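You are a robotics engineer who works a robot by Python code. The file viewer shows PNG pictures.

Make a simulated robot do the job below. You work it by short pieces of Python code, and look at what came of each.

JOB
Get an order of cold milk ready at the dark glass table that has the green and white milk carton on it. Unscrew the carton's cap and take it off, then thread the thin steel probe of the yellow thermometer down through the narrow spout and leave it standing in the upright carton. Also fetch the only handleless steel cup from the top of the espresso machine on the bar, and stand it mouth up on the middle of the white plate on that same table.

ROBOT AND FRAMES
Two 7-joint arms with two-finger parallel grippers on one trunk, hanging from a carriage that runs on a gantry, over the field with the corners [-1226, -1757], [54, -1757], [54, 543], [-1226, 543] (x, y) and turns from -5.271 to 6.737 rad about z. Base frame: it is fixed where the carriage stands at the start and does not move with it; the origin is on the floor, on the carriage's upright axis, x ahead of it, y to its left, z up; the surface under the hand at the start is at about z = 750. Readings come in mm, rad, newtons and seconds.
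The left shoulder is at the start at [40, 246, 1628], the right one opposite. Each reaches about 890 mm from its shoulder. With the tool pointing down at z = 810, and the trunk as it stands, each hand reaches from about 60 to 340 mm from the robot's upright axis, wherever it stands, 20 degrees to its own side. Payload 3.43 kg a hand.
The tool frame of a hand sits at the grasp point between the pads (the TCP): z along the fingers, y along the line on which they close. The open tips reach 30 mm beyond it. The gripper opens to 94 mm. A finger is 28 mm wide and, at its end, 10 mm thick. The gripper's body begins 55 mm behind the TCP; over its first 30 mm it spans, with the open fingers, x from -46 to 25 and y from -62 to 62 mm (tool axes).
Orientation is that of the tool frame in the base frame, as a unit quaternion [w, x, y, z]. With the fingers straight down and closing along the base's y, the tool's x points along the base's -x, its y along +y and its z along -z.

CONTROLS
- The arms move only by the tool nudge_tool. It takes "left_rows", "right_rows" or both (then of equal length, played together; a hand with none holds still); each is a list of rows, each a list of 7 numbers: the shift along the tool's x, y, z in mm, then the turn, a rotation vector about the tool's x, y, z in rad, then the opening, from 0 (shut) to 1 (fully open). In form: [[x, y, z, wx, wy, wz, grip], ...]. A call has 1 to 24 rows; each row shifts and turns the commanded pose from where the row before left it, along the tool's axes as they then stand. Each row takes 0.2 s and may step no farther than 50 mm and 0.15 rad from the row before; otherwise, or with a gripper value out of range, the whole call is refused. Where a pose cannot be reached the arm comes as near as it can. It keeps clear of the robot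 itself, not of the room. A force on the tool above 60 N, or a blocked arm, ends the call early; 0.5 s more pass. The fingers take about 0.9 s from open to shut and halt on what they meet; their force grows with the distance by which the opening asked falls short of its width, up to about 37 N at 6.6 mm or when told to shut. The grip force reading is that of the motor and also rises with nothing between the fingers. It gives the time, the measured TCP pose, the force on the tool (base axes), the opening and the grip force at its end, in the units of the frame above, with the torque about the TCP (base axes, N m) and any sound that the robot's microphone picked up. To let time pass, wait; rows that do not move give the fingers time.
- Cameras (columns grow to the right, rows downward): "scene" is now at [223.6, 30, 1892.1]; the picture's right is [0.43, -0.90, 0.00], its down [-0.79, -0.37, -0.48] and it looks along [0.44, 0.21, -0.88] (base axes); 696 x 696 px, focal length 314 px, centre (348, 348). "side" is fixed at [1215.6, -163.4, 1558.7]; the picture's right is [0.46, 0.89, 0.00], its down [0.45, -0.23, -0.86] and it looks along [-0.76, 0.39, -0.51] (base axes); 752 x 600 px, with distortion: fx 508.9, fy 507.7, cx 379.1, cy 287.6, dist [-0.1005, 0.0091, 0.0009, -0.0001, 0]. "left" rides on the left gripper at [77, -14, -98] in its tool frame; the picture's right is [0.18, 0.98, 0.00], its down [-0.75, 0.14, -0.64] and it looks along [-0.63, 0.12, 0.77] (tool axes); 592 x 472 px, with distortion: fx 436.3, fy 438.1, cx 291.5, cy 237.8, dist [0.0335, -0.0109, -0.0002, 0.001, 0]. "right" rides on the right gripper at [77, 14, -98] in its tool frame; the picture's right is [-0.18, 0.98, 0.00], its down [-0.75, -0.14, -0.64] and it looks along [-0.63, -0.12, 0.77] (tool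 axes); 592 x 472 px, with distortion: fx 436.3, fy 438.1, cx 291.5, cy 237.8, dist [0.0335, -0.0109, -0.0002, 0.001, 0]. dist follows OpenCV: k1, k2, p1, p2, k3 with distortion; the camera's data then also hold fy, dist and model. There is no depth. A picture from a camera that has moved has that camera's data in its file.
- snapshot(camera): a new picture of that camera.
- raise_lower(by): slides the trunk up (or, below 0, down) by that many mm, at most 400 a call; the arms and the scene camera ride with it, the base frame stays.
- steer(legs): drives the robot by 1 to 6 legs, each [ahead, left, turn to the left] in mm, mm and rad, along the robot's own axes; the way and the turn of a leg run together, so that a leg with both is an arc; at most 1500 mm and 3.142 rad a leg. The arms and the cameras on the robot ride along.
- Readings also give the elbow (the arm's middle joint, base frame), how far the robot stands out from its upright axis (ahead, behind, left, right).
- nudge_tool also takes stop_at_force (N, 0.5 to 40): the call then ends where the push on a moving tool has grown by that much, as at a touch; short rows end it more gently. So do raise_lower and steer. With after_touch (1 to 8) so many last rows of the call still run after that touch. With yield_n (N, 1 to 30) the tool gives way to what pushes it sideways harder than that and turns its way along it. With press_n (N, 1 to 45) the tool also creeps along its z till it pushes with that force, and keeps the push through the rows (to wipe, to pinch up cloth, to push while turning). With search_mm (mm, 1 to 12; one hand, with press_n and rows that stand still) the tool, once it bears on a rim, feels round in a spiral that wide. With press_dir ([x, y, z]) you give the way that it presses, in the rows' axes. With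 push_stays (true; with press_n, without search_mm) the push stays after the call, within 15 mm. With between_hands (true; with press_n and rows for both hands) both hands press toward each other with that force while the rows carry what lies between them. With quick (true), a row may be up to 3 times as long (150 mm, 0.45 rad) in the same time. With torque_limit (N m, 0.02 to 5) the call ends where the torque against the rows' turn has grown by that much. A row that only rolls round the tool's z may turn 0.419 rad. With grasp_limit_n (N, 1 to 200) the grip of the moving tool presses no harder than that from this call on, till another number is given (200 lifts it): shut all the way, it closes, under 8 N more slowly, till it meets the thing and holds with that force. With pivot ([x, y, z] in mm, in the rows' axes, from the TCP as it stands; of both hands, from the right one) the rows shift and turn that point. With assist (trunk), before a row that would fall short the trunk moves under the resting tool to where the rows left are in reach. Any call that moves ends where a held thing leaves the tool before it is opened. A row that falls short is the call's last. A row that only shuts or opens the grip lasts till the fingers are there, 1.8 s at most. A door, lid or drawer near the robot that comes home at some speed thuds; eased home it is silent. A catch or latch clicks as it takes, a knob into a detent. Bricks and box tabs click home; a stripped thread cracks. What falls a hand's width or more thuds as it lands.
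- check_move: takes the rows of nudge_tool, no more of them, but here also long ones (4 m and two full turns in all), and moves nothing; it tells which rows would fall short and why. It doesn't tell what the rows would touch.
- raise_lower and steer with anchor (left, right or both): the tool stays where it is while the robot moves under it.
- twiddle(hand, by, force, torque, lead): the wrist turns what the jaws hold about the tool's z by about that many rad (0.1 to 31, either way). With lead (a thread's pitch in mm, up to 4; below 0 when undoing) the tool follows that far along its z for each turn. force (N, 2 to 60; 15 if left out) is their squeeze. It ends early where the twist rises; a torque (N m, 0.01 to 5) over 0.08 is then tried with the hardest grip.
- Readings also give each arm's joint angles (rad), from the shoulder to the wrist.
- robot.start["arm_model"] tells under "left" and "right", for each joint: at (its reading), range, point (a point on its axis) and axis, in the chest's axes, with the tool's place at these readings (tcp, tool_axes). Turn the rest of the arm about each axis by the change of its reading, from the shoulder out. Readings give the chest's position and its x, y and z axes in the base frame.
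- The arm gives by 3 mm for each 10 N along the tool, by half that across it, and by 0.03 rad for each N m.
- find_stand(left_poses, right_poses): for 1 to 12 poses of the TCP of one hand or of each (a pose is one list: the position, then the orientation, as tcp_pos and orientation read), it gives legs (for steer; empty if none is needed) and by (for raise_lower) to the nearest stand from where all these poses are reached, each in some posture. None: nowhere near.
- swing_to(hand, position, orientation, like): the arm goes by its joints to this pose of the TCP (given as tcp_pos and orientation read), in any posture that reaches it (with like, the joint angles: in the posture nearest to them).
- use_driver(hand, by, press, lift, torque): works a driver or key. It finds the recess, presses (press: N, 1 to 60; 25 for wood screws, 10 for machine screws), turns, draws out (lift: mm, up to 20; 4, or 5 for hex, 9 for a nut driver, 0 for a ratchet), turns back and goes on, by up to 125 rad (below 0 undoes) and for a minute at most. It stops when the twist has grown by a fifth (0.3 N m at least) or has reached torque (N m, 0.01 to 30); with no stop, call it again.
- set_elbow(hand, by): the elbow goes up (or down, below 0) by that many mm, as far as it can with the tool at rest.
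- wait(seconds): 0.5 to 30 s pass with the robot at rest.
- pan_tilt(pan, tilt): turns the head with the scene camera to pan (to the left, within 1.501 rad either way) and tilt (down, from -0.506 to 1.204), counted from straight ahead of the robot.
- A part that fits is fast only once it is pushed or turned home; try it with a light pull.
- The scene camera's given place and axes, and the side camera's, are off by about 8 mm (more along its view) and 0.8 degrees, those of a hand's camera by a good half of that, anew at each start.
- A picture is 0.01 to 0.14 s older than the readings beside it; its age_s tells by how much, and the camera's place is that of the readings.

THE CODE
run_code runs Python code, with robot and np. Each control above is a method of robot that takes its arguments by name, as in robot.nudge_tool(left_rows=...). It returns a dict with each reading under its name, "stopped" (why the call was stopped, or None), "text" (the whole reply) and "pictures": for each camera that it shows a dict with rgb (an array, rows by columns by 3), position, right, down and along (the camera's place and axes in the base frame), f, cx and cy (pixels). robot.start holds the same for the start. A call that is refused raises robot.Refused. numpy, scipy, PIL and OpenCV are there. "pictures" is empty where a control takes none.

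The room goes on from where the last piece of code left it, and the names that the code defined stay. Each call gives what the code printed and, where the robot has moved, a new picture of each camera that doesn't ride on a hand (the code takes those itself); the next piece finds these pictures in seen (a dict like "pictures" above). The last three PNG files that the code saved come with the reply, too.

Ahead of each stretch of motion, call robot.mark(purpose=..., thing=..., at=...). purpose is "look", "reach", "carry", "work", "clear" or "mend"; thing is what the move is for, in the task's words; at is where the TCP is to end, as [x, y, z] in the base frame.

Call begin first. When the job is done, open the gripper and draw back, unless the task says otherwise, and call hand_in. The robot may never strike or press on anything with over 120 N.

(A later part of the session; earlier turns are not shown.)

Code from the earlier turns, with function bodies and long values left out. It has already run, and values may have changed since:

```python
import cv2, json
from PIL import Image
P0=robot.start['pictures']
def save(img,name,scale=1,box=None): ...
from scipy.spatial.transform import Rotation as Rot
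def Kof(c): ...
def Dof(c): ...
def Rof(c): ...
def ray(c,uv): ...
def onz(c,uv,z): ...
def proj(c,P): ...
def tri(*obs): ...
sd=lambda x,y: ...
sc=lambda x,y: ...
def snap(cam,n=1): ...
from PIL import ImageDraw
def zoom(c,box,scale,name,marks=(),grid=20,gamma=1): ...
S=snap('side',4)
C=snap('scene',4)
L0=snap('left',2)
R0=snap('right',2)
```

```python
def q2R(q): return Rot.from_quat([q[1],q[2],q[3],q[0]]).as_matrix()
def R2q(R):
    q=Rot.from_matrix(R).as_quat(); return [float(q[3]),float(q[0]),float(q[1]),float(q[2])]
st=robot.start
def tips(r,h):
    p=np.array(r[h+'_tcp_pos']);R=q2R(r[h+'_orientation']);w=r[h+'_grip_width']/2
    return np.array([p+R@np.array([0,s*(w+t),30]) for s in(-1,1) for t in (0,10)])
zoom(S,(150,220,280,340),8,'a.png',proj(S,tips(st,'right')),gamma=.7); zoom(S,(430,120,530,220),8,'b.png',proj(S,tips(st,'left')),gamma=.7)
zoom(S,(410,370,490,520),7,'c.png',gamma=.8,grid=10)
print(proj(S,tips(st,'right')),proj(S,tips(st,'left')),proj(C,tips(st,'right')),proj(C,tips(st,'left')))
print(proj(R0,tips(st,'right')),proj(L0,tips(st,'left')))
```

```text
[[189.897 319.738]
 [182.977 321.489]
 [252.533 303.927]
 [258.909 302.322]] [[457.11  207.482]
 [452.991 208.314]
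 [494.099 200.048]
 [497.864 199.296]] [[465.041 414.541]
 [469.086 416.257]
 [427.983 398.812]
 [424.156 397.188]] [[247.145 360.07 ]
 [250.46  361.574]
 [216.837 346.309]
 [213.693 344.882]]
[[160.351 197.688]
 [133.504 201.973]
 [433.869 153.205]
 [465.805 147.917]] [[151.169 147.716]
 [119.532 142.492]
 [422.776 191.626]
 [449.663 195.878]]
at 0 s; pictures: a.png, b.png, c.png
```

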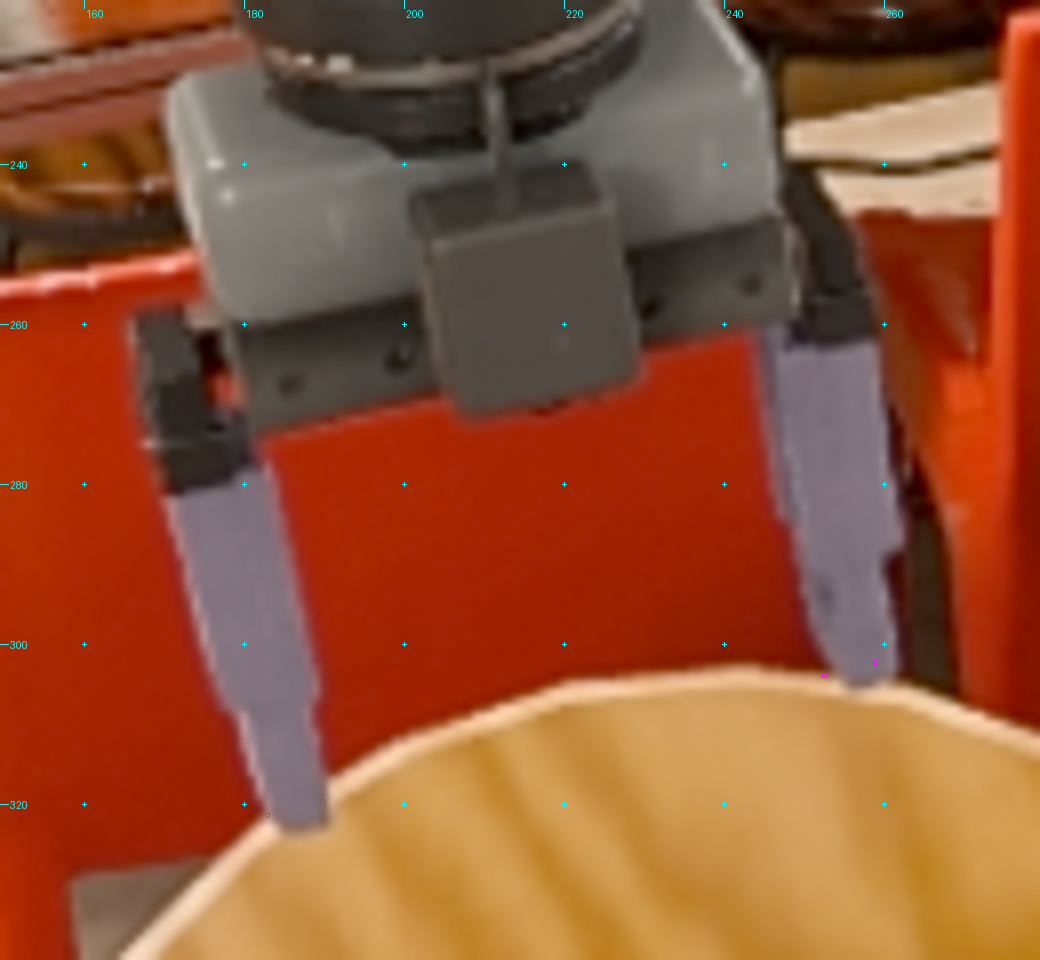

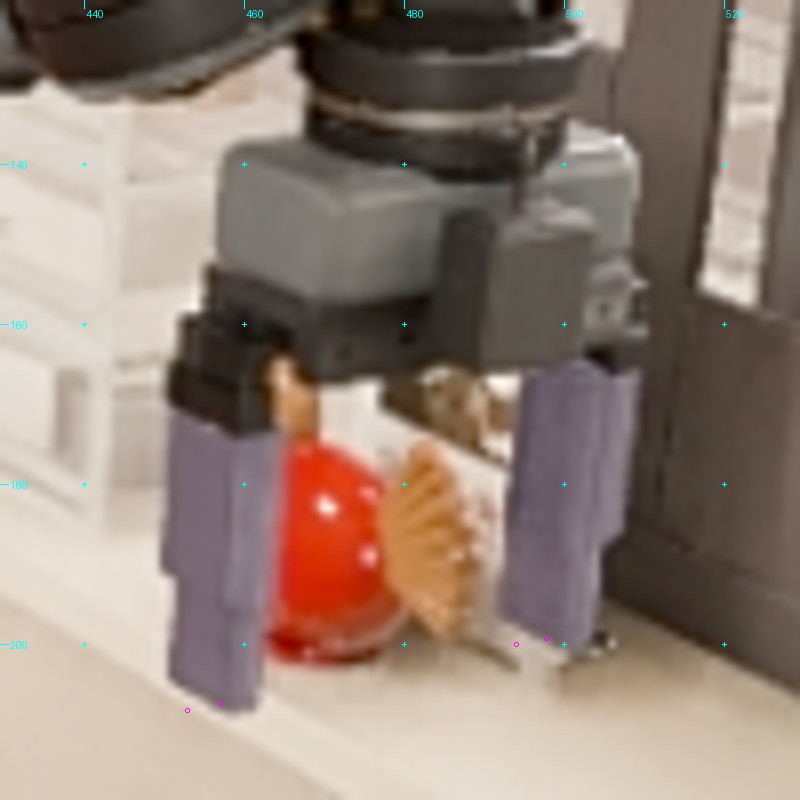

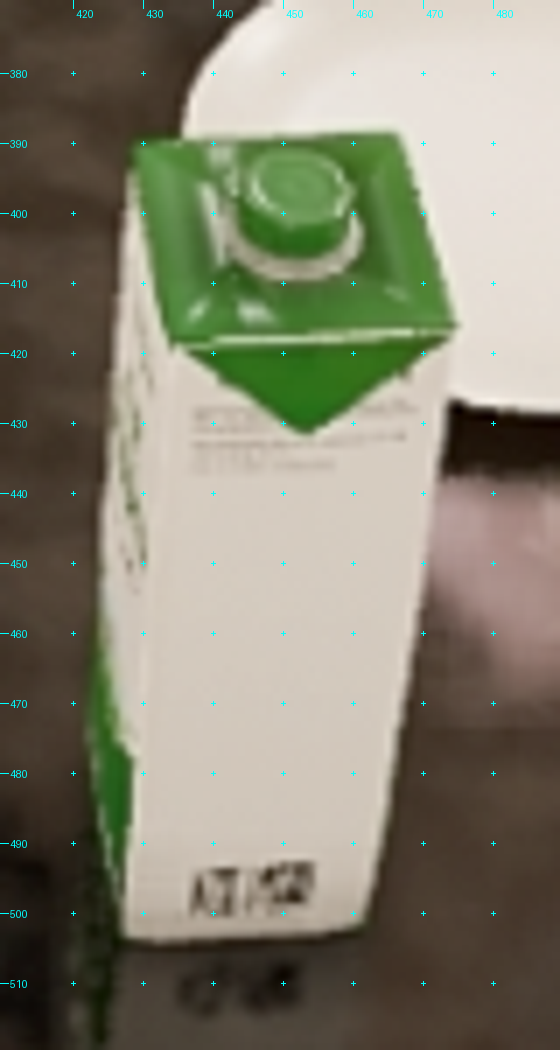

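```python
from scipy.optimize import least_squares
CAL={k:np.zeros(6) for k in('side','scene','left','right')}
def cor(c,cal=None):
    x=(cal or CAL)[c['name']]; R=Rof(c); d=dict(c)
    U,_,Vt=np.linalg.svd(R);R=U@Vt
    d['position']=np.array(c['position'])+R.T@x[:3]
    R2=Rot.from_rotvec(x[3:]).as_matrix()@R
    d['right'],d['down'],d['along']=R2; return d
PT={ # name: (obs, ontable, sigma)
'nA':([(S,(327.5,485.3)),(C,(392.4,403)),(R0,(405.5,21.5))],0,1),
'nB':([(S,(332,554.8)),(C,(416.3,378.3)),(R0,(369.5,138.5))],0,1),
'nC':([(S,(247.3,562)),(R0,(262.5,124))],0,1),
'nD':([(S,(252,491.8)),(C,(421.7,431))],0,1),
'd1':([(S,(345.8,500.9)),(R0,(420.7,78.3))],0,.5),
'd2':([(S,(355.3,501.9)),(R0,(433.4,84.2))],0,.5),
'd3':([(S,(351.3,524.2)),(R0,(411,118.4))],0,.5),
'd4':([(S,(341.4,523.2)),(R0,(398.8,112.8))],0,.5),
'c1':([(S,(349,488)),(R0,(438,34))],1,.5),
'c2':([(S,(343.6,482)),(R0,(435.3,18))],1,.5),
'c3':([(S,(337,499.8)),(R0,(409.8,52.8))],1,.5),
'c4':([(S,(379.2,501)),(R0,(469.2,74.5))],1,.5),
'c5':([(S,(380,492)),(R0,(480,58))],1,.5),
'c6':([(S,(388,480.4)),(R0,(506.4,38.3))],1,.5),
'tip':([(S,(360.9,455.7)),(C,(369.8,400.3))],0,.7),
'kb1':([(S,(427,503.8)),(R0,(531.5,100.5))],1,1),
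'kb2':([(C,(357,372.5)),(R0,(565.5,45.3))],1,1),
'kt1':([(S,(428.5,390)),(C,(359,346))],0,.7),
'kt2':([(S,(466.5,388.5)),(C,(345.4,333.5))],0,.7),
'kt3':([(S,(474.8,416.3)),(C,(360,322.2))],0,.7),
'kt4':([(S,(434,418.5)),(C,(373,334.3))],0,.7),
'cap':([(S,(452,396)),(C,(359.4,331.3))],0,.7),
's2e':([(S,(638.5,495.5)),(C,(310.8,299.5)),(L0,(280.5,279.8))],0,.7),
's2b':([(S,(569.8,431.5)),(C,(290.6,330.6)),(L0,(300.2,197.2))],0,.7),
'led':([(S,(684.3,378)),(C,(264,274)),(L0,(395,342))],0,.7),
'btn':([(S,(666,400.6)),(C,(268.5,286.7)),(L0,(381,303.5))],0,.8),
'ord':([(S,(646.5,408)),(C,(266,299.5)),(L0,(386.5,263.5))],0,.7),
'nb1':([(S,(549,345.5)),(L0,(483.5,44.5)),(C,(221.5,364))],1,1.2),
'nb2':([(S,(555,312)),(L0,(519,78.5))],0,1.5),
'nb3':([(S,(577.5,307)),(L0,(578,96.5))],0,1.5),
's1e':([(S,(360,359.5)),(C,(301.5,457))],0,1),
}
def tipc(r,h,s): 
    return np.array(r[h+'_tcp_pos'])+q2R(r[h+'_orientation'])@np.array([0,s*(r[h+'_grip_width']/2+5),30])
KN=[(S,(187,321),tipc(st,'right',-1),1.5),(S,(257.3,303.3),tipc(st,'right',1),1.5),(S,(456,206.3),tipc(st,'left',-1),1.5),(S,(498,198.8),tipc(st,'left',1),1.5),
(C,(425.3,392.5),tipc(st,'right',1),2),(C,(250,355),tipc(st,'left',-1),2)]
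ZT=[750,8]
def bundle():
    global CAL,X,zt
    names=list(PT); cams=list(CAL)
    x0=np.concatenate([np.concatenate([CAL[k] for k in cams]),[ZT[0]]]+[tri(*[(cor(c),uv) for c,uv in PT[n][0]])[0] for n in names])
    def f(x):
        cal={k:x[6*i:6*i+6] for i,k in enumerate(cams)}; res=[]; cache={}
        def cc(c):
            if id(c) not in cache: cache[id(c)]=cor(c,cal)
            return cache[id(c)]
        for k in cams:
            s=1 if k in('side','scene') else .55
            res+=list(cal[k]/(s*np.array([5,5,9,.009,.009,.009])))
        res.append((x[24]-ZT[0])/ZT[1])
        for j,n in enumerate(names):
            p=x[25+3*j:28+3*j]; obs,ont,sg=PT[n]
            for c,uv in obs: res+=list((proj(cc(c),p)-uv)/sg)
            if ont: res.append((p[2]-x[24])/.7)
        for c,uv,p,sg in KN: res+=list((proj(cc(c),p)-uv)/sg)
        return np.array(res)
    s=least_squares(f,x0,x_scale='jac',loss='soft_l1')
    CAL={k:s.x[6*i:6*i+6] for i,k in enumerate(cams)}; zt=s.x[24]
    X={n:s.x[25+3*j:28+3*j] for j,n in enumerate(names)}
    print('rms',np.sqrt(np.mean(s.fun**2)),'max',np.abs(s.fun).max(),'zt',zt)
    for k in cams: print(k,CAL[k][:3],np.degrees(CAL[k][3:]))
bundle()
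for n in X: print(n,X[n].round(1))
```

```text
rms 0.31467241189001943 max 2.2162797163789727 zt 754.8860866153942
side [ 1.7   -0.956  0.979] [ 0.104  0.273 -0.208]
scene [ 0.013  1.889 -2.261] [ 1.143 -0.145 -0.18 ]
left [1.119 0.76  3.515] [ 0.033 -0.116 -0.157]
right [ 1.674 -0.03   2.664] [ 0.046 -0.092  0.065]
nA [620.7  29.8 758.9]
nB [752.3 -16.9 755.8]
nC [ 705.2 -147.3  760.3]
nD [ 569.4 -101.3  756.5]
d1 [678.5  42.5 774.7]
d2 [688.1  56.7 774.6]
d3 [725.3  31.8 773.8]
d4 [715.6  17.6 773.5]
c1 [641.3  65.  754.8]
c2 [624.4  61.6 754.9]
c3 [655.4  34.6 754.9]
c4 [693.  102.  754.8]
c5 [676.2 112.4 754.9]
c6 [660.1 138.5 755. ]
tip [592.4 113.  768.6]
kb1 [739.  177.2 754.9]
kb2 [680.3 203.4 754.9]
kt1 [680.8 202.6 975.1]
kt2 [705.8 263.2 972.8]
kt3 [766.8 235.9 974.3]
kt4 [740.9 176.  974.9]
cap [724.2 219.8 989.8]
s2e [917.4 532.3 755.8]
s2b [734.4 531.9 759. ]
led [843.  687.5 923.4]
btn [832.4 673.7 862.8]
ord [797.5 679.8 810.6]
nb1 [483.2 704.9 754.9]
nb2 [483.8 704.5 861.8]
nb3 [491.3 775.5 859.2]
s1e [309.  245.8 758.7]
at 0 s; pictures: none, as the robot has not moved
```

```python
AM=st['arm_model']
def Rz(a): return Rot.from_rotvec([0,0,a]).as_matrix()
def rod(a,t):
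    K=np.array([[0,-a[2],a[1]],[a[2],0,-a[0]],[-a[1],a[0],0]]); return np.eye(3)+np.sin(t)*K+(1-np.cos(t))*K@K
AMn={h:{k:np.array(v,float) for k,v in AM[h].items()} for h in('left','right')}
def fk(h,q):
    m=AMn[h];R=np.eye(3);t=np.zeros(3);pts=[]
    for i in range(7):
        p=m['point'][i];pts.append(R@p+t)
        Ri=rod(m['axis'][i]/np.linalg.norm(m['axis'][i]),q[i]-m['at'][i]); t=R@(p-Ri@p)+t; R=R@Ri
    return R@m['tcp']+t,R@m['tool_axes'].T,np.array(pts)
def ik(h,p,R,stand,q0=None,w=2):
    x,y,hd,z=stand;B=Rz(hd);o=np.array([x,y,z]);pl=B.T@(np.array(p)-o);Rl=B.T@R
    m=AMn[h];lo,hi=m['range'].T;mid=(lo+hi)/2;hf=(hi-lo)/2
    q0=np.clip(m['at'] if q0 is None else q0,lo+1e-3,hi-1e-3)
    def f(q):
        a,b,_=fk(h,q); return np.concatenate([a-pl,300*Rot.from_matrix(Rl.T@b).as_rotvec(),w*((q-mid)/hf)**3])
    s=least_squares(f,q0,bounds=(lo,hi));q=s.x
    return q,np.linalg.norm(s.fun[:6]),np.min(np.minimum(q-lo,hi-q)),fk(h,q)[2]@B.T+o
RD=np.diag([-1.,1,-1])
def Rdown(yaw): return Rz(yaw)@RD
def Rhor(az,pitch=0,roll=0): # tool z along azimuth az, pitched down; roll 0: camera below
    return Rz(az)@Rot.from_rotvec([0,-(np.pi/2-pitch),0]).as_matrix()@RD@Rz(roll)
Sc,Cc,Rc,Lc=cor(S),cor(C),cor(R0),cor(L0)
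print('therm root',onz(Rc,(433,66.5),764.5),onz(Rc,(476,0),764.5),'end',onz(Rc,(388.5,137.3),772),'sides',onz(Rc,(442,83),772),onz(Rc,(404,137.5),772),onz(Rc,(414,66),757),onz(Rc,(379,124),757))
print(onz(Sc,(360.9,455.7),764.5),onz(Cc,(369.8,400.3),764.5))
print('stain on bar',tri((Sc,(737,349)),(Cc,(212,263.5))), 'machine corner',tri((Sc,(616,249)),(Cc,(101,343))))
az=np.radians(-23.5)
for stand in [(50,200,.2,1330),(50,250,.25,1330),(50,250,.25,1380),(50,250,.35,1380),(50,200,.3,1300),(50,250,0.1,1300),(50,300,.3,1350)]:
    print(stand)
    for nm,h,p,R,q0 in [('hold','left',(714,224,885),Rhor(az,.26),[.5,.3,0,1.3,0,0,0]),('precap','right',(724,220,1090),Rdown(0),None),('cap','right',(724,220,1008),Rdown(0),None),('therm','right',(708,33,790),Rdown(-.6),None),('ins','right',(724,220,1140),Rhor(.5),[.5,.3,0,1.3,0,0,0]),('ins2','right',(724,220,1030),Rhor(.5),[.5,.3,0,1.3,0,0,0])]:
        q,e,mg,pts=ik(h,p,R,stand,q0); print('  ',nm,q.round(2),round(e,1),round(mg,2),pts[3].round())
```

```text
therm root [671.926  58.214 764.5  ] [612.447  99.479 764.5  ] end [746.074   4.543 772.   ] sides [689.638  66.855 772.   ] [749.947  23.389 772.   ] [670.167  38.796 757.   ] [733.762  -4.215 757.   ]
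[589.252 114.908 764.5  ] [593.31  111.552 764.5  ]
stain on bar (array([820.795, 936.549, 887.704]), [1.6, 1.6]) machine corner (array([ 340.813, 1082.846,  885.054]), [4.1, 4.1])
(50, 200, 0.2, 1330)
   hold [ 0.71  0.03 -1.3   0.86  0.27 -0.09  0.82] 0.0 0.43 [ 267.  475. 1077.]
   precap [ 0.97 -0.14 -0.26  1.    0.34 -2.    0.15] 0.0 0.01 [ 415.   78. 1166.]
   cap [ 0.89 -0.16 -0.24  0.92  0.35 -1.82  0.13] 0.0 0.18 [ 398.   80. 1142.]
   therm [ 0.72  0.18 -0.08  0.61 -0.67 -1.27  1.39] 0.0 0.58 [ 388.  -41. 1099.]
   ins [ 0.57  0.57 -0.86  1.78  0.3  -0.48  0.67] 0.0 0.73 [ 345. -157. 1089.]
   ins2 [ 0.47  0.49 -0.91  1.55  0.41 -0.22  0.63] 0.0 0.89 [ 319. -136. 1061.]
(50, 250, 0.25, 1330)
   hold [ 0.74 -0.19 -1.35  0.63  0.29 -0.05  0.84] 0.0 0.22 [ 269.  464. 1092.]
   precap [ 0.87 -0.06 -0.05  1.16  0.   -2.01  0.33] 19.3 0.0 [ 414.  113. 1136.]
   cap [ 0.78 -0.03 -0.18  1.13  0.33 -1.92  0.09] 0.0 0.09 [ 397.   99. 1110.]
   therm [ 0.63  0.27  0.06  0.72 -0.76 -1.3   1.38] 0.0 0.67 [ 383.  -15. 1085.]
   ins [ 0.44  0.73 -0.71  1.88  0.26 -0.44  0.74] 0.0 0.63 [ 331. -149. 1098.]
   ins2 [ 0.33  0.62 -0.76  1.65  0.37 -0.19  0.66] 0.0 0.86 [ 306. -124. 1065.]
(50, 250, 0.25, 1380)
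   hold [ 0.68 -0.4  -0.68  0.23  0.05  0.29  0.2 ] 9.8 0.0 [ 270.  405. 1160.]
   precap [ 0.81 -0.02 -0.18  1.17  0.28 -1.99  0.13] 0.0 0.02 [ 404.   99. 1168.]
   cap [ 0.75 -0.04 -0.18  1.04  0.41 -1.8   0.01] 0.0 0.21 [ 389.  104. 1153.]
   therm [ 0.65  0.21  0.07  0.54 -0.35 -1.19  0.99] 0.0 0.51 [ 386.    5. 1136.]
   ins [ 0.38  0.68 -0.74  1.79  0.32 -0.33  0.69] 0.0 0.72 [ 318. -140. 1132.]
   ins2 [ 0.32  0.57 -0.79  1.51  0.41 -0.07  0.65] 0.0 0.97 [ 300. -108. 1104.]
(50, 250, 0.35, 1380)
   hold [ 0.68 -0.4  -1.05  0.32  0.14  0.2   0.5 ] 28.7 0.0 [ 246.  416. 1155.]
   precap [ 0.72  0.02  0.02  1.3   0.   -2.01  0.33] 8.5 0.0 [ 406.  112. 1146.]
   cap [ 0.65  0.04 -0.09  1.2   0.33 -1.86  0.09] 0.0 0.15 [ 392.  101. 1130.]
   therm [ 0.54  0.33  0.11  0.67 -0.64 -1.19  1.29] 0.0 0.63 [ 391.   -8. 1123.]
   ins [ 0.29  0.81 -0.7   1.87  0.41 -0.36  0.73] 0.0 0.65 [ 339. -154. 1150.]
   ins2 [ 0.2   0.64 -0.69  1.6   0.45 -0.09  0.66] 0.0 0.92 [ 311. -116. 1107.]
(50, 200, 0.3, 1300)
   hold [ 0.77 -0.05 -1.35  0.86  0.21 -0.11  0.85] 0.0 0.35 [ 258.  473. 1063.]
   precap [ 0.95 -0.09 -0.06  1.09  0.   -2.01  0.41] 29.6 0.0 [ 431.   93. 1129.]
   cap [ 0.82 -0.04 -0.2   1.13  0.31 -1.97  0.18] 0.0 0.04 [ 412.   76. 1093.]
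   therm [ 0.56  0.2   0.19  0.92 -0.8  -1.48  1.43] 0.0 0.53 [ 375.  -32. 1036.]
   ins [ 0.5   0.69 -0.75  1.91  0.3  -0.57  0.69] 0.0 0.6 [ 366. -167. 1069.]
   ins2 [ 0.37  0.59 -0.78  1.71  0.42 -0.31  0.61] 0.0 0.8 [ 333. -149. 1035.]
(50, 250, 0.1, 1300)
   hold [ 0.71  0.1  -1.3   1.03  0.33 -0.26  0.82] 0.0 0.5 [ 291.  524. 1047.]
   precap [ 1.02 -0.2  -0.12  0.98  0.01 -2.01  0.33] 3.1 0.0 [ 405.  109. 1153.]
   cap [ 0.94 -0.18 -0.26  0.9   0.37 -1.87  0.04] 0.0 0.14 [ 392.  105. 1128.]
   therm [ 0.79  0.15 -0.07  0.58 -0.66 -1.32  1.29] 0.0 0.54 [ 378.  -13. 1087.]
   ins [ 0.63  0.58 -0.83  1.79  0.14 -0.46  0.77] 0.0 0.72 [ 321. -137. 1073.]
   ins2 [ 0.52  0.52 -0.9   1.59  0.29 -0.23  0.68] 0.0 0.92 [ 297. -119. 1043.]
(50, 300, 0.3, 1350)
   hold [ 0.72 -0.4  -1.32  0.38  0.28  0.05  0.78] 21.8 0.0 [ 257.  454. 1129.]
   precap [ 0.75  0.03  0.04  1.3   0.   -2.01  0.25] 26.8 0.0 [ 408.  139. 1124.]
   cap [ 0.66  0.07 -0.06  1.26  0.25 -1.93  0.07] 0.0 0.07 [ 389.  126. 1103.]
   therm [ 0.56  0.36  0.17  0.71 -0.73 -1.26  1.27] 0.0 0.67 [ 383.   16. 1099.]
   ins [ 0.34  0.95 -0.72  1.92  0.35 -0.36  0.87] 0.0 0.6 [ 328. -147. 1155.]
   ins2 [ 0.21  0.76 -0.69  1.67  0.4  -0.11  0.74] 0.0 0.84 [ 300. -109. 1101.]
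at 0 s; pictures: none, as the robot has not moved
```

```python
import itertools,time
t=time.time()
qh=[.7,.1,-1.2,1,.3,0,.8]
tasks=[('hold','left',(714,224,890),Rhor(az,.3),qh),('prehold','left',(620,265,925),Rhor(az,.3),qh),('precap','right',(724,220,1075),Rdown(0),None),('cap','right',(724,220,1008),Rdown(0),None),('therm','right',(708,33,790),Rdown(-.6),None)]
out=[]
for y,hd,z in itertools.product([130,170,210],[.05,.15,.25],[1340,1380,1410]):
    stand=(50,y,hd,z);rs=[ik(h,p,R,stand,q0) for nm,h,p,R,q0 in tasks]
    out.append((round(min(r[2] for r in rs),2),stand,[round(r[1]) for r in rs],[round(r[2],2) for r in rs],[round(r[0][3],2) for r in rs]))
for o in sorted(out,reverse=True)[:12]: print(o[0],o[1],o[2],np.array(o[3]),np.array(o[4]))
print(time.time()-t)
print(robot.find_stand(left_poses=[[714,224,890]+R2q(Rhor(az,.3))],right_poses=[list(p)+R2q(R) for nm,h,p,R,q0 in tasks[2:]])['text'])
```

```text
0.24 (50, 130, 0.25, 1380) [0, 0, 0, 0, 0] [0.4  0.77 0.24 0.25 0.34] [0.66 1.35 0.45 0.47 0.37]
0.15 (50, 210, 0.15, 1410) [0, 0, 0, 0, 21] [0.21 0.68 0.27 0.27 0.15] [0.4  1.26 0.49 0.48 0.18]
0.15 (50, 210, 0.15, 1380) [0, 0, 0, 0, 5] [0.37 0.72 0.18 0.28 0.15] [0.68 1.38 0.88 0.49 0.18]
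0.15 (50, 210, 0.05, 1340) [0, 0, 0, 0, 4] [0.6  0.84 0.15 0.15 0.15] [1.05 1.59 0.39 0.43 0.19]
0.15 (50, 170, 0.15, 1410) [0, 0, 0, 0, 25] [0.35 0.75 0.2  0.17 0.15] [0.55 1.3  0.45 0.4  0.18]
0.15 (50, 170, 0.15, 1380) [0, 0, 0, 0, 9] [0.47 0.79 0.2  0.2  0.15] [0.78 1.42 0.43 0.45 0.18]
0.15 (50, 170, 0.15, 1340) [0, 0, 0, 0, 0] [0.56 0.83 0.15 0.2  0.44] [0.99 1.55 0.8  0.45 0.49]
0.15 (50, 130, 0.25, 1410) [0, 0, 0, 0, 13] [0.22 0.73 0.25 0.23 0.15] [0.31 1.24 0.46 0.45 0.18]
0.14 (50, 170, 0.25, 1380) [0, 0, 0, 0, 0] [0.3  0.7  0.14 0.32 0.45] [0.57 1.33 0.94 0.53 0.48]
0.13 (50, 210, 0.05, 1380) [0, 0, 0, 0, 23] [0.52 0.8  0.15 0.13 0.15] [0.86 1.46 0.42 0.4  0.18]
0.13 (50, 130, 0.25, 1340) [0, 0, 0, 0, 0] [0.51 0.81 0.13 0.25 0.52] [0.9  1.48 0.84 0.46 0.58]
0.11 (50, 170, 0.25, 1410) [4, 0, 0, 0, 7] [0.11 0.66 0.21 0.32 0.15] [0.19 1.21 0.9  0.51 0.18]
6.377438306808472
legs: [[51.3, 150.0, 0.0], [0.0, 0.0, 0.524]]
by: -500.0
at 0 s; pictures: scene, side
```

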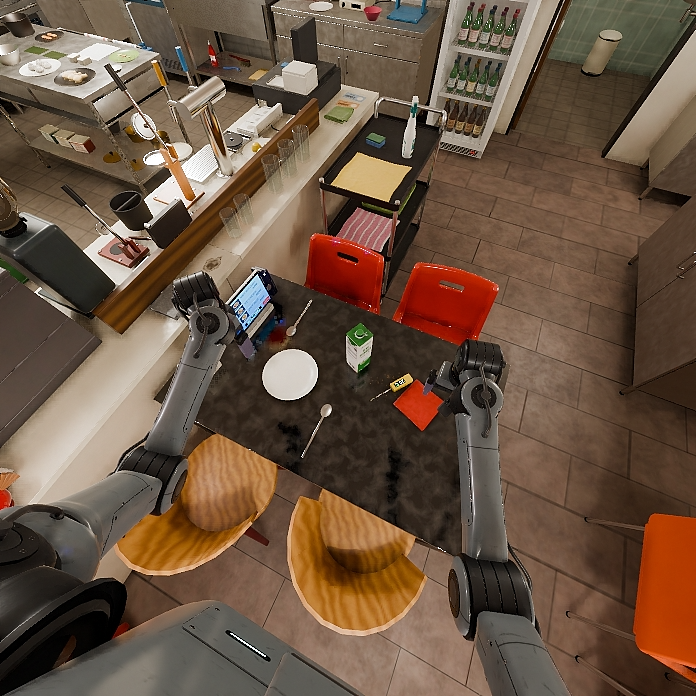

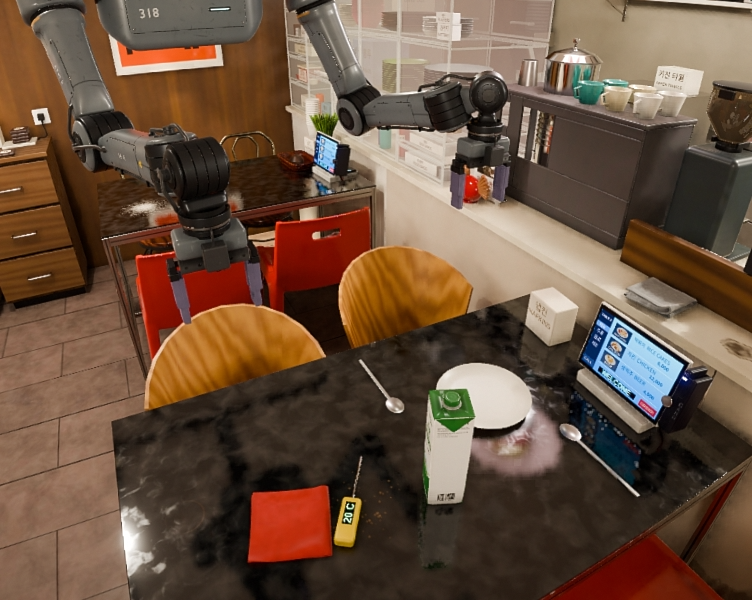

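```python
from scipy.spatial.transform import Slerp
from scipy.ndimage import gaussian_filter1d
cur={k:v for k,v in st.items() if k!='pictures'}; G={'left':1.,'right':1.}
def upd(r,show=True):
    cur.update({k:v for k,v in r.items() if k!='pictures'})
    if show:
        print('t',r.get('clock'),'stopped:',r['stopped'],'| base',cur['robot x, y, heading'],'chest',cur['chest position'])
        for h in('left','right'):
            print(' ',h,cur[h+'_tcp_pos'],'F',cur[h+'_wrist_force'],'T',cur[h+'_torque'],'w',cur[h+'_grip_width'],cur[h+'_grip_force'],'q',cur[h+'_joint angles'])
        known=tuple(k+':' for k in st.keys())
        print('  ',[l for l in r['text'].split('\n') if not l.startswith(known)])
    return r
def pose(h): return np.array(cur[h+'_tcp_pos'],float),q2R(cur[h+'_orientation'])
def dense(h,wps,blend=15,start=None):
    p,R=start or pose(h); Ps=[p]+[np.array(w[0],float) for w in wps]; Rs=[R]
    for w in wps: Rs.append(Rs[-1] if w[1] is None else w[1])
    gs=[G[h]]
    for w in wps: gs.append(w[2] if len(w)>2 else gs[-1])
    s=[0]
    for i in range(1,len(Ps)): s.append(s[-1]+max(np.linalg.norm(Ps[i]-Ps[i-1]),333*Rot.from_matrix(Rs[i-1].T@Rs[i]).magnitude(),1e-3))
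    u=np.linspace(0,s[-1],601);P=np.array([np.interp(u,s,np.array(Ps)[:,k]) for k in range(3)]).T
    if len(wps)>1 and blend:
        E=np.vstack([2*P[0]-P[:0:-1],P,2*P[-1]-P[-2::-1]]); P=gaussian_filter1d(E,min(blend/s[-1]*600,140),axis=0)[600:1201]
    return P,Slerp(s,Rot.from_matrix(Rs))(np.clip(u,0,s[-1])).as_matrix(),np.interp(u,s,gs),s[-1]
def prof(n):
    v=np.minimum(1,np.minimum(np.arange(n)+.7,np.arange(n)[::-1]+.7)/2.2); return np.concatenate([[0],np.cumsum(v)/v.sum()])
def plan(v=42,blend=15,n=None,**hw):
    D={h:dense(h,w,blend) for h,w in hw.items()}; Lm=max(d[3] for d in D.values())
    if n is None:
        n=1
        while np.diff(prof(n)).max()*Lm>v: n+=1
    idx=np.round(prof(n)*600).astype(int);out={}
    for h,(P,Rr,g,_) in D.items():
        out[h+'_rows']=[[float(x) for x in list(Rr[a].T@(P[b]-P[a]))+list(Rot.from_matrix(Rr[a].T@Rr[b]).as_rotvec())+[g[b]]] for a,b in zip(idx[:-1],idx[1:])]
    return out
def chk(pl):
    print('rows',len(list(pl.values())[0]),robot.check_move(**pl)['text'])
def run(pl,show=True,**kw):
    n=len(list(pl.values())[0])
    for i in range(0,n,24):
        r=robot.nudge_tool(**{k:v[i:i+24] for k,v in pl.items()},**kw); upd(r,show and (i+24>=n or bool(r['stopped'])))
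        if r['stopped']: break
    for k,v in pl.items(): G[k[:-5]]=v[-1][6]
    return r
def leg(x,y,hd,frm=None):
    x0,y0,h0=frm or cur['robot x, y, heading'];th=hd-h0
    d=Rz(-h0-th/2)[:2,:2]@np.array([x-x0,y-y0])/np.sinc(th/2/np.pi); return [float(d[0]),float(d[1]),float(th)]
def mark(p,t,at): robot.mark(purpose=p,thing=t,at=[float(x) for x in at])
mark('reach',"carton's cap",(604,215,1174))
upd(robot.steer(legs=[leg(50,160,.25)]))
KC=np.array([723.6,219.4,0]); Rh=Rhor(az,.26); ua=np.array([np.cos(az),np.sin(az),0])
hold=KC-10*ua+[0,0,885]; prehold=hold-Rh[:,2]*115
dz=cur['chest position'][2]-1350
pl=plan(left=[(prehold+[0,0,dz+20],Rh)],right=[((712,220,1174),Rdown(0))]); chk(pl); print(prehold,dz)
```

```text
t 1.7 stopped: None | base [49.6, 156.4, 0.257] chest [49.8, 157.1, 1628.2]
  left [358.9, 713.9, 1208.4] F [0.6, 0.3, -0.2] T [-0.02, 0.01, -0.03] w 93.9 0.1 q [0.157, 0.302, 0.183, 1.658, 0.735, -1.97, -0.93]
  right [604.0, 213.7, 1174.1] F [-0.2, 0.8, -1.0] T [0.0, -0.03, 0.02] w 94.2 0.1 q [0.428, -0.126, -0.307, 1.29, 0.105, -1.737, 0.227]
   []
rows 15 left hand would fall short: row 6, 7, 8, 9, 10, 11, 12, 13, 14, 15 (row 6: the arm would meet the robot's body; short by 32.0 mm and 0.087 rad; another posture of the arm reaches the last pose; with assist the robot looks for a place from which the rows are in reach)
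[612.512 267.702 914.564] 278.20000000000005
at 2 s; pictures: scene, side
```

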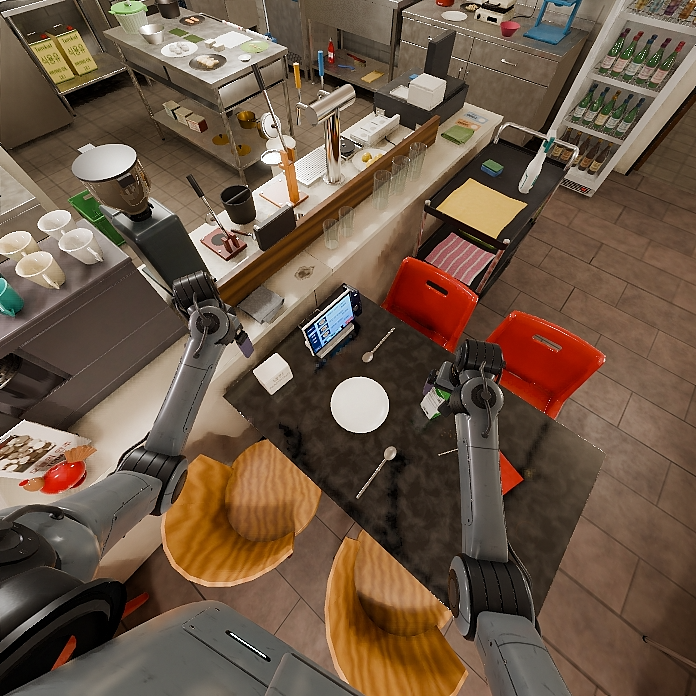

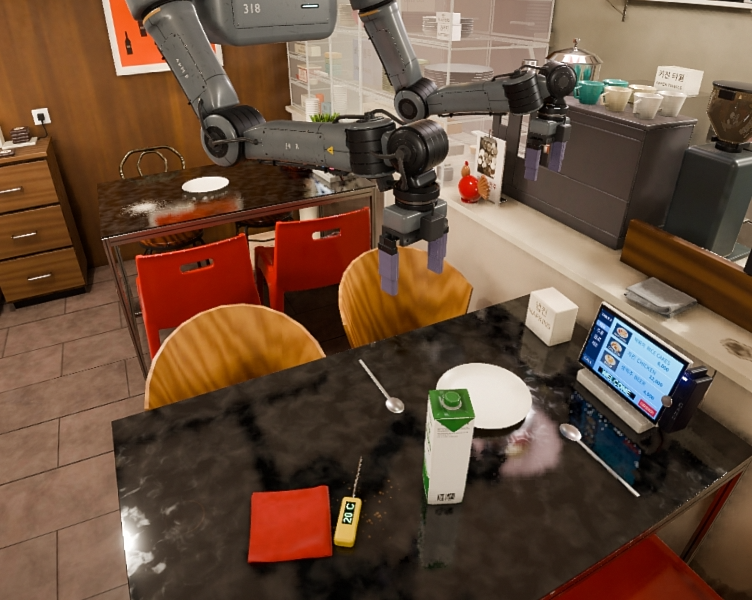

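```python
R1=snap('right',2);C1=snap('scene',3);S1=snap('side',3);L1=snap('left',2)
save(R1['rgb'],'a.png',2)
pL,RL=pose('left')
def mid(Ra,Rb,t): return Slerp([0,1],Rot.from_matrix([Ra,Rb]))(t).as_matrix()
for w in [[((530,430,1230),mid(RL,Rh,.7))],[((520,470,1230),mid(RL,Rh,.5))],[((560,420,1230),Rh)],[((520,620,1230),Rhor(0,.7)),((560,420,1230),Rh)]]:
    chk(plan(left=w,right=[((712,220,1174),Rdown(0))]))
```

```text
rows 10 left hand would fall short: row 5, 6, 7, 8, 9, 10 (row 5: the arm would meet the robot's body; short by 6.0 mm and 0.017 rad; another posture of the arm reaches the last pose; with assist the robot looks for a place from which the rows are in reach)
rows 9 left hand would fall short: row 6, 7, 8, 9 (row 6: the arm would meet the robot's body; short by 9.0 mm and 0.017 rad; another posture of the arm reaches the last pose; with assist the robot looks for a place from which the rows are in reach)
rows 14 left hand would fall short: row 6, 7, 8, 9, 10, 11, 12, 13, 14 (row 6: the arm would meet the robot's body; short by 27.0 mm and 0.105 rad; another posture of the arm reaches the last pose; with assist the robot looks for a place from which the rows are in reach)
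rows 14 left hand would fall short: row 6, 7, 8, 9, 10, 11, 12, 13, 14 (row 6: the arm would meet the robot's body; short by 26.0 mm and 0.122 rad; another posture of the arm reaches the last pose; with assist the robot looks for a place from which the rows are in reach)
at 2 s; pictures: scene, side, a.png
```

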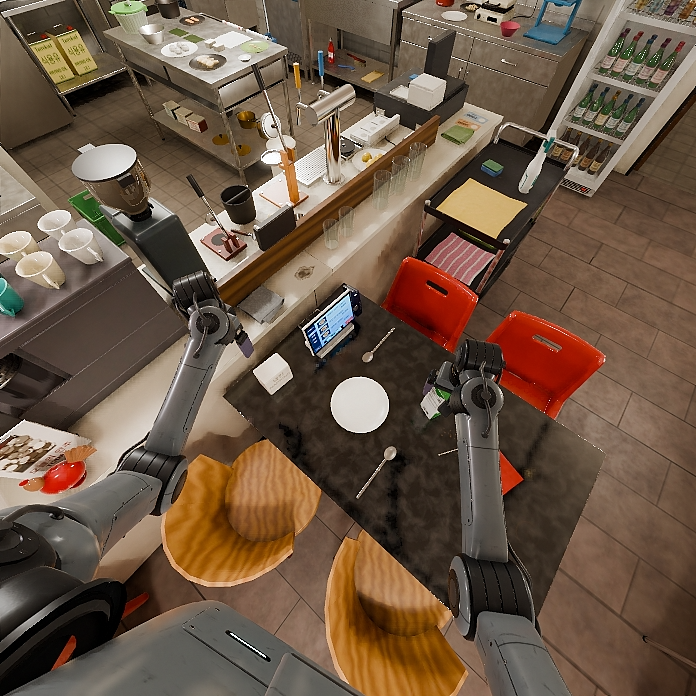

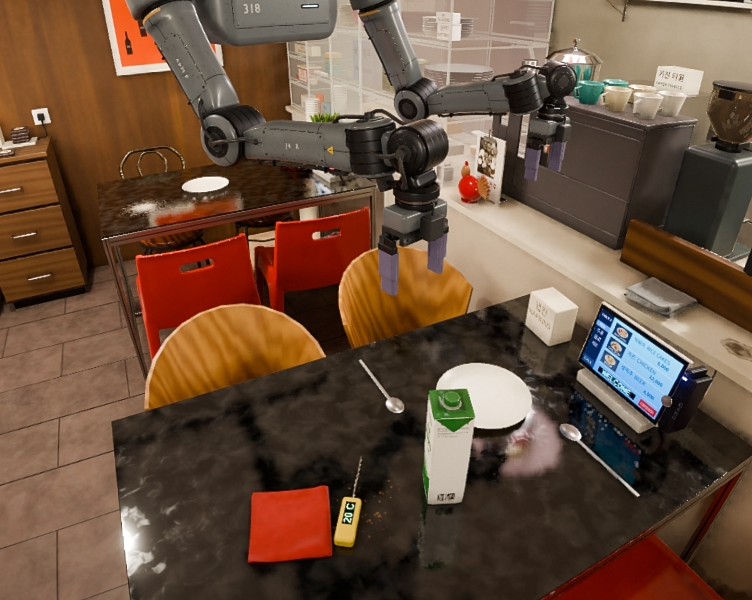

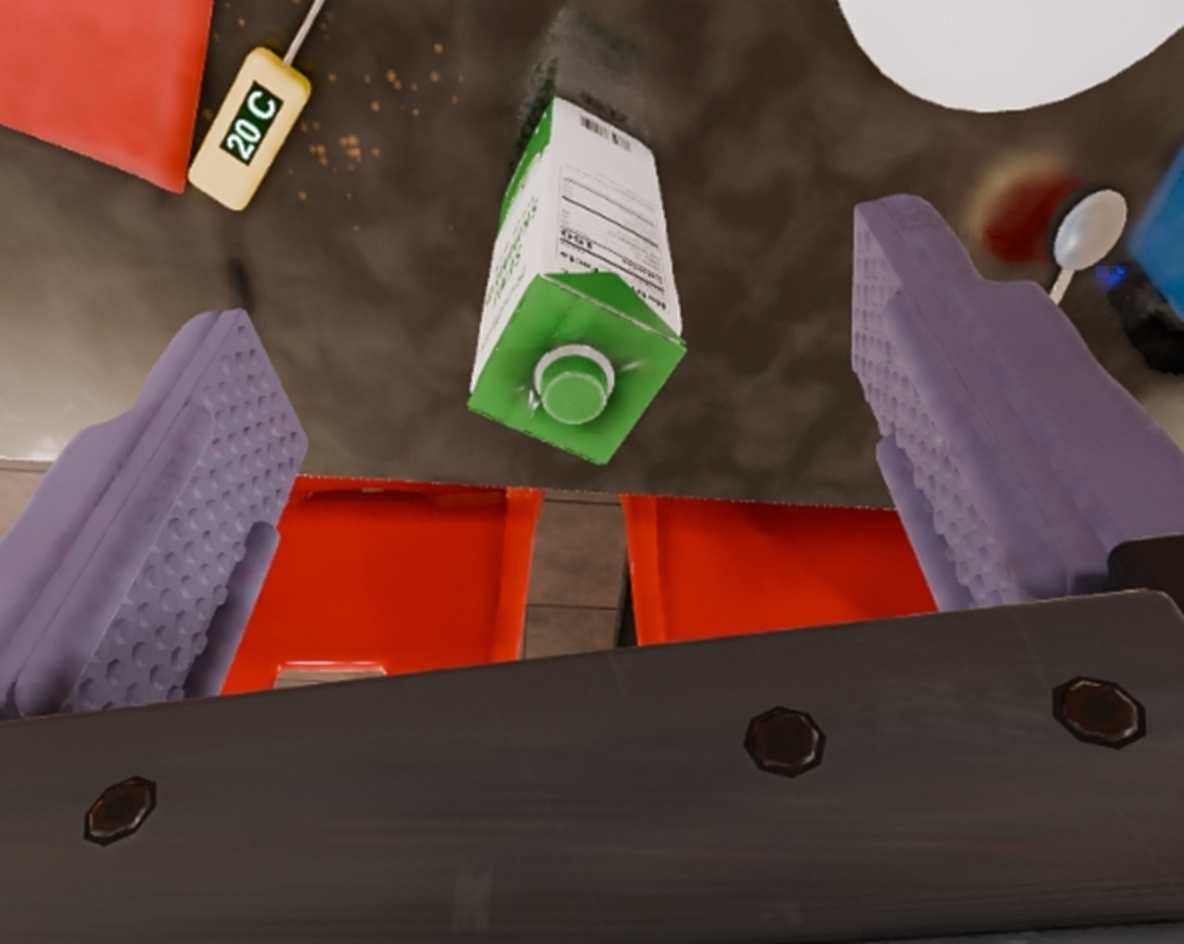

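```python
print(onz(cor(R1),(286.5,198.5),990),[onz(cor(R1),uv,974).round(1) for uv in [(269,136.5),(343,174),(302,232),(234,203)]])
pre0=hold-Rh[:,2]*200
stand=(50,157,.257,1350)
qpre,e,mg,pts=ik('left',pre0,Rh,stand,qh);print(qpre,e,mg,pts[3])
print(ik('left',hold,Rh,stand,qpre)[:3])
q0=np.array(cur['left_joint angles'])
for t in np.linspace(0,1,6):
    a,b,pp=fk('left',q0+(qpre-q0)*t);print((Rz(.257)@a+[50,157,1628]).round(),(Rz(.257)@pp[3]+[50,157,1628]).round())
mark('reach',"carton's cap",(716,220,1174))
run(plan(right=[((716,220,1174),Rdown(0))]))
mark('reach',"milk carton",pre0+[0,0,dz])
upd(robot.swing_to(hand='left',position=[float(x) for x in pre0+[0,0,dz]],orientation=R2q(Rh),like=[float(x) for x in qpre]))
```

```text
[720.742 219.581 990.   ] [array([677.7, 203.8, 974. ]), array([705.6, 262.9, 974. ]), array([766.1, 235.8, 974. ]), array([739.4, 177.2, 974. ])]
[ 0.235  0.527 -0.977  1.73   0.158 -0.225  0.523] 0.0002684070100648128 0.7836567131532979 [  73.968  570.83  1056.62 ]
(array([ 0.709, -0.009, -1.27 ,  0.729,  0.217,  0.048,  0.808]), np.float64(0.011442722892480139), np.float64(0.39221809499725824))
[ 357.  715. 1208.] [  77.  528. 1315.]
[ 430.  716. 1217.] [  80.  537. 1319.]
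[ 512.  671. 1232.] [  81.  545. 1323.]
[ 574.  574. 1240.] [  80.  553. 1327.]
[ 588.  441. 1233.] [  78.  562. 1330.]
[ 537.  300. 1214.] [  74.  571. 1335.]
t 2.9 stopped: None | base [48.5, 159.6, 0.253] chest [49.9, 157.6, 1628.2]
  left [359.0, 713.9, 1208.1] F [0.1, 0.0, -0.5] T [0.01, 0.01, -0.02] w 93.9 0.1 q [0.157, 0.302, 0.183, 1.658, 0.735, -1.969, -0.93]
  right [714.7, 220.6, 1174.6] F [-1.1, -0.3, 0.4] T [-0.02, 0.04, 0.01] w 94.2 0.0 q [0.867, -0.19, -0.14, 0.571, 0.15, -1.452, 0.339]
   ["right joints allow a turn about the tool's z of: [3.142, -4.014]"]
t 5.8 stopped: None | base [48.5, 159.6, 0.253] chest [49.3, 156.7, 1627.1]
  left [536.4, 300.5, 1213.4] F [-0.3, 0.2, 0.1] T [0.01, 0.01, 0.0] w 93.9 0.2 q [0.229, 0.527, -0.969, 1.733, 0.157, -0.227, 0.517]
  right [714.7, 220.5, 1174.9] F [-1.3, -0.2, 0.3] T [-0.01, -0.03, 0.0] w 94.2 0.0 q [0.862, -0.19, -0.141, 0.579, 0.152, -1.454, 0.337]
   []
at 6 s; pictures: scene, side
```

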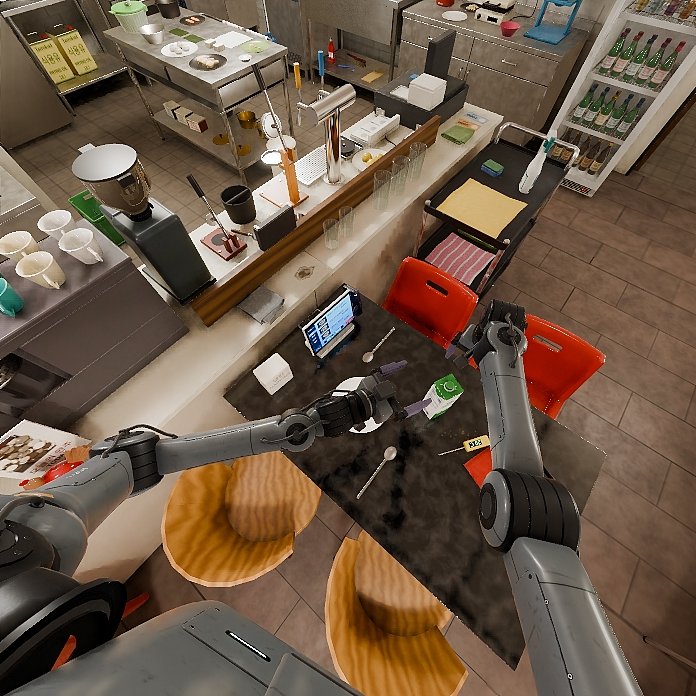

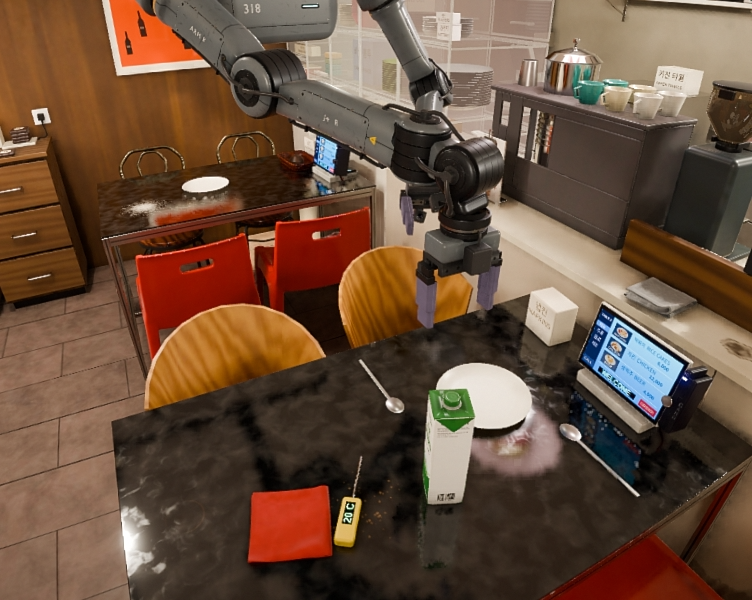

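```python
R2=snap('right',2);C2=snap('scene',3);S2=snap('side',3)
mark('reach',"milk carton",pre0)
r=upd(robot.raise_lower(by=-160,anchor='right'))
if not r['stopped']: upd(robot.raise_lower(by=-112))
R3=snap('right',2);L3=snap('left',2)
save(R3['rgb'],'a.png',2);save(L3['rgb'],'b.png',2);save(R2['rgb'],'c.png',2)
```

```text
t 8.6 stopped: None | base [48.5, 159.6, 0.253] chest [50.6, 157.2, 1467.3]
  left [537.6, 301.0, 1054.7] F [-0.7, -0.3, -0.1] T [0.0, -0.03, 0.0] w 93.9 0.2 q [0.229, 0.527, -0.969, 1.735, 0.155, -0.23, 0.517]
  right [715.1, 219.7, 1174.0] F [0.7, 0.1, 0.0] T [0.01, 0.01, -0.04] w 94.2 0.1 q [0.883, -0.159, -0.215, 0.997, 0.201, -1.894, 0.319]
   []
t 10.5 stopped: None | base [48.5, 159.6, 0.253] chest [50.4, 158.5, 1356.6]
  left [537.2, 301.8, 944.4] F [0.4, 0.3, 0.0] T [-0.05, -0.04, 0.01] w 93.9 0.0 q [0.23, 0.527, -0.969, 1.735, 0.157, -0.23, 0.517]
  right [716.9, 219.4, 1062.4] F [0.2, 0.9, 0.1] T [0.0, -0.01, -0.01] w 94.2 0.0 q [0.887, -0.159, -0.227, 0.993, 0.234, -1.894, 0.295]
   []
at 11 s; pictures: scene, side, a.png, b.png, c.png
```

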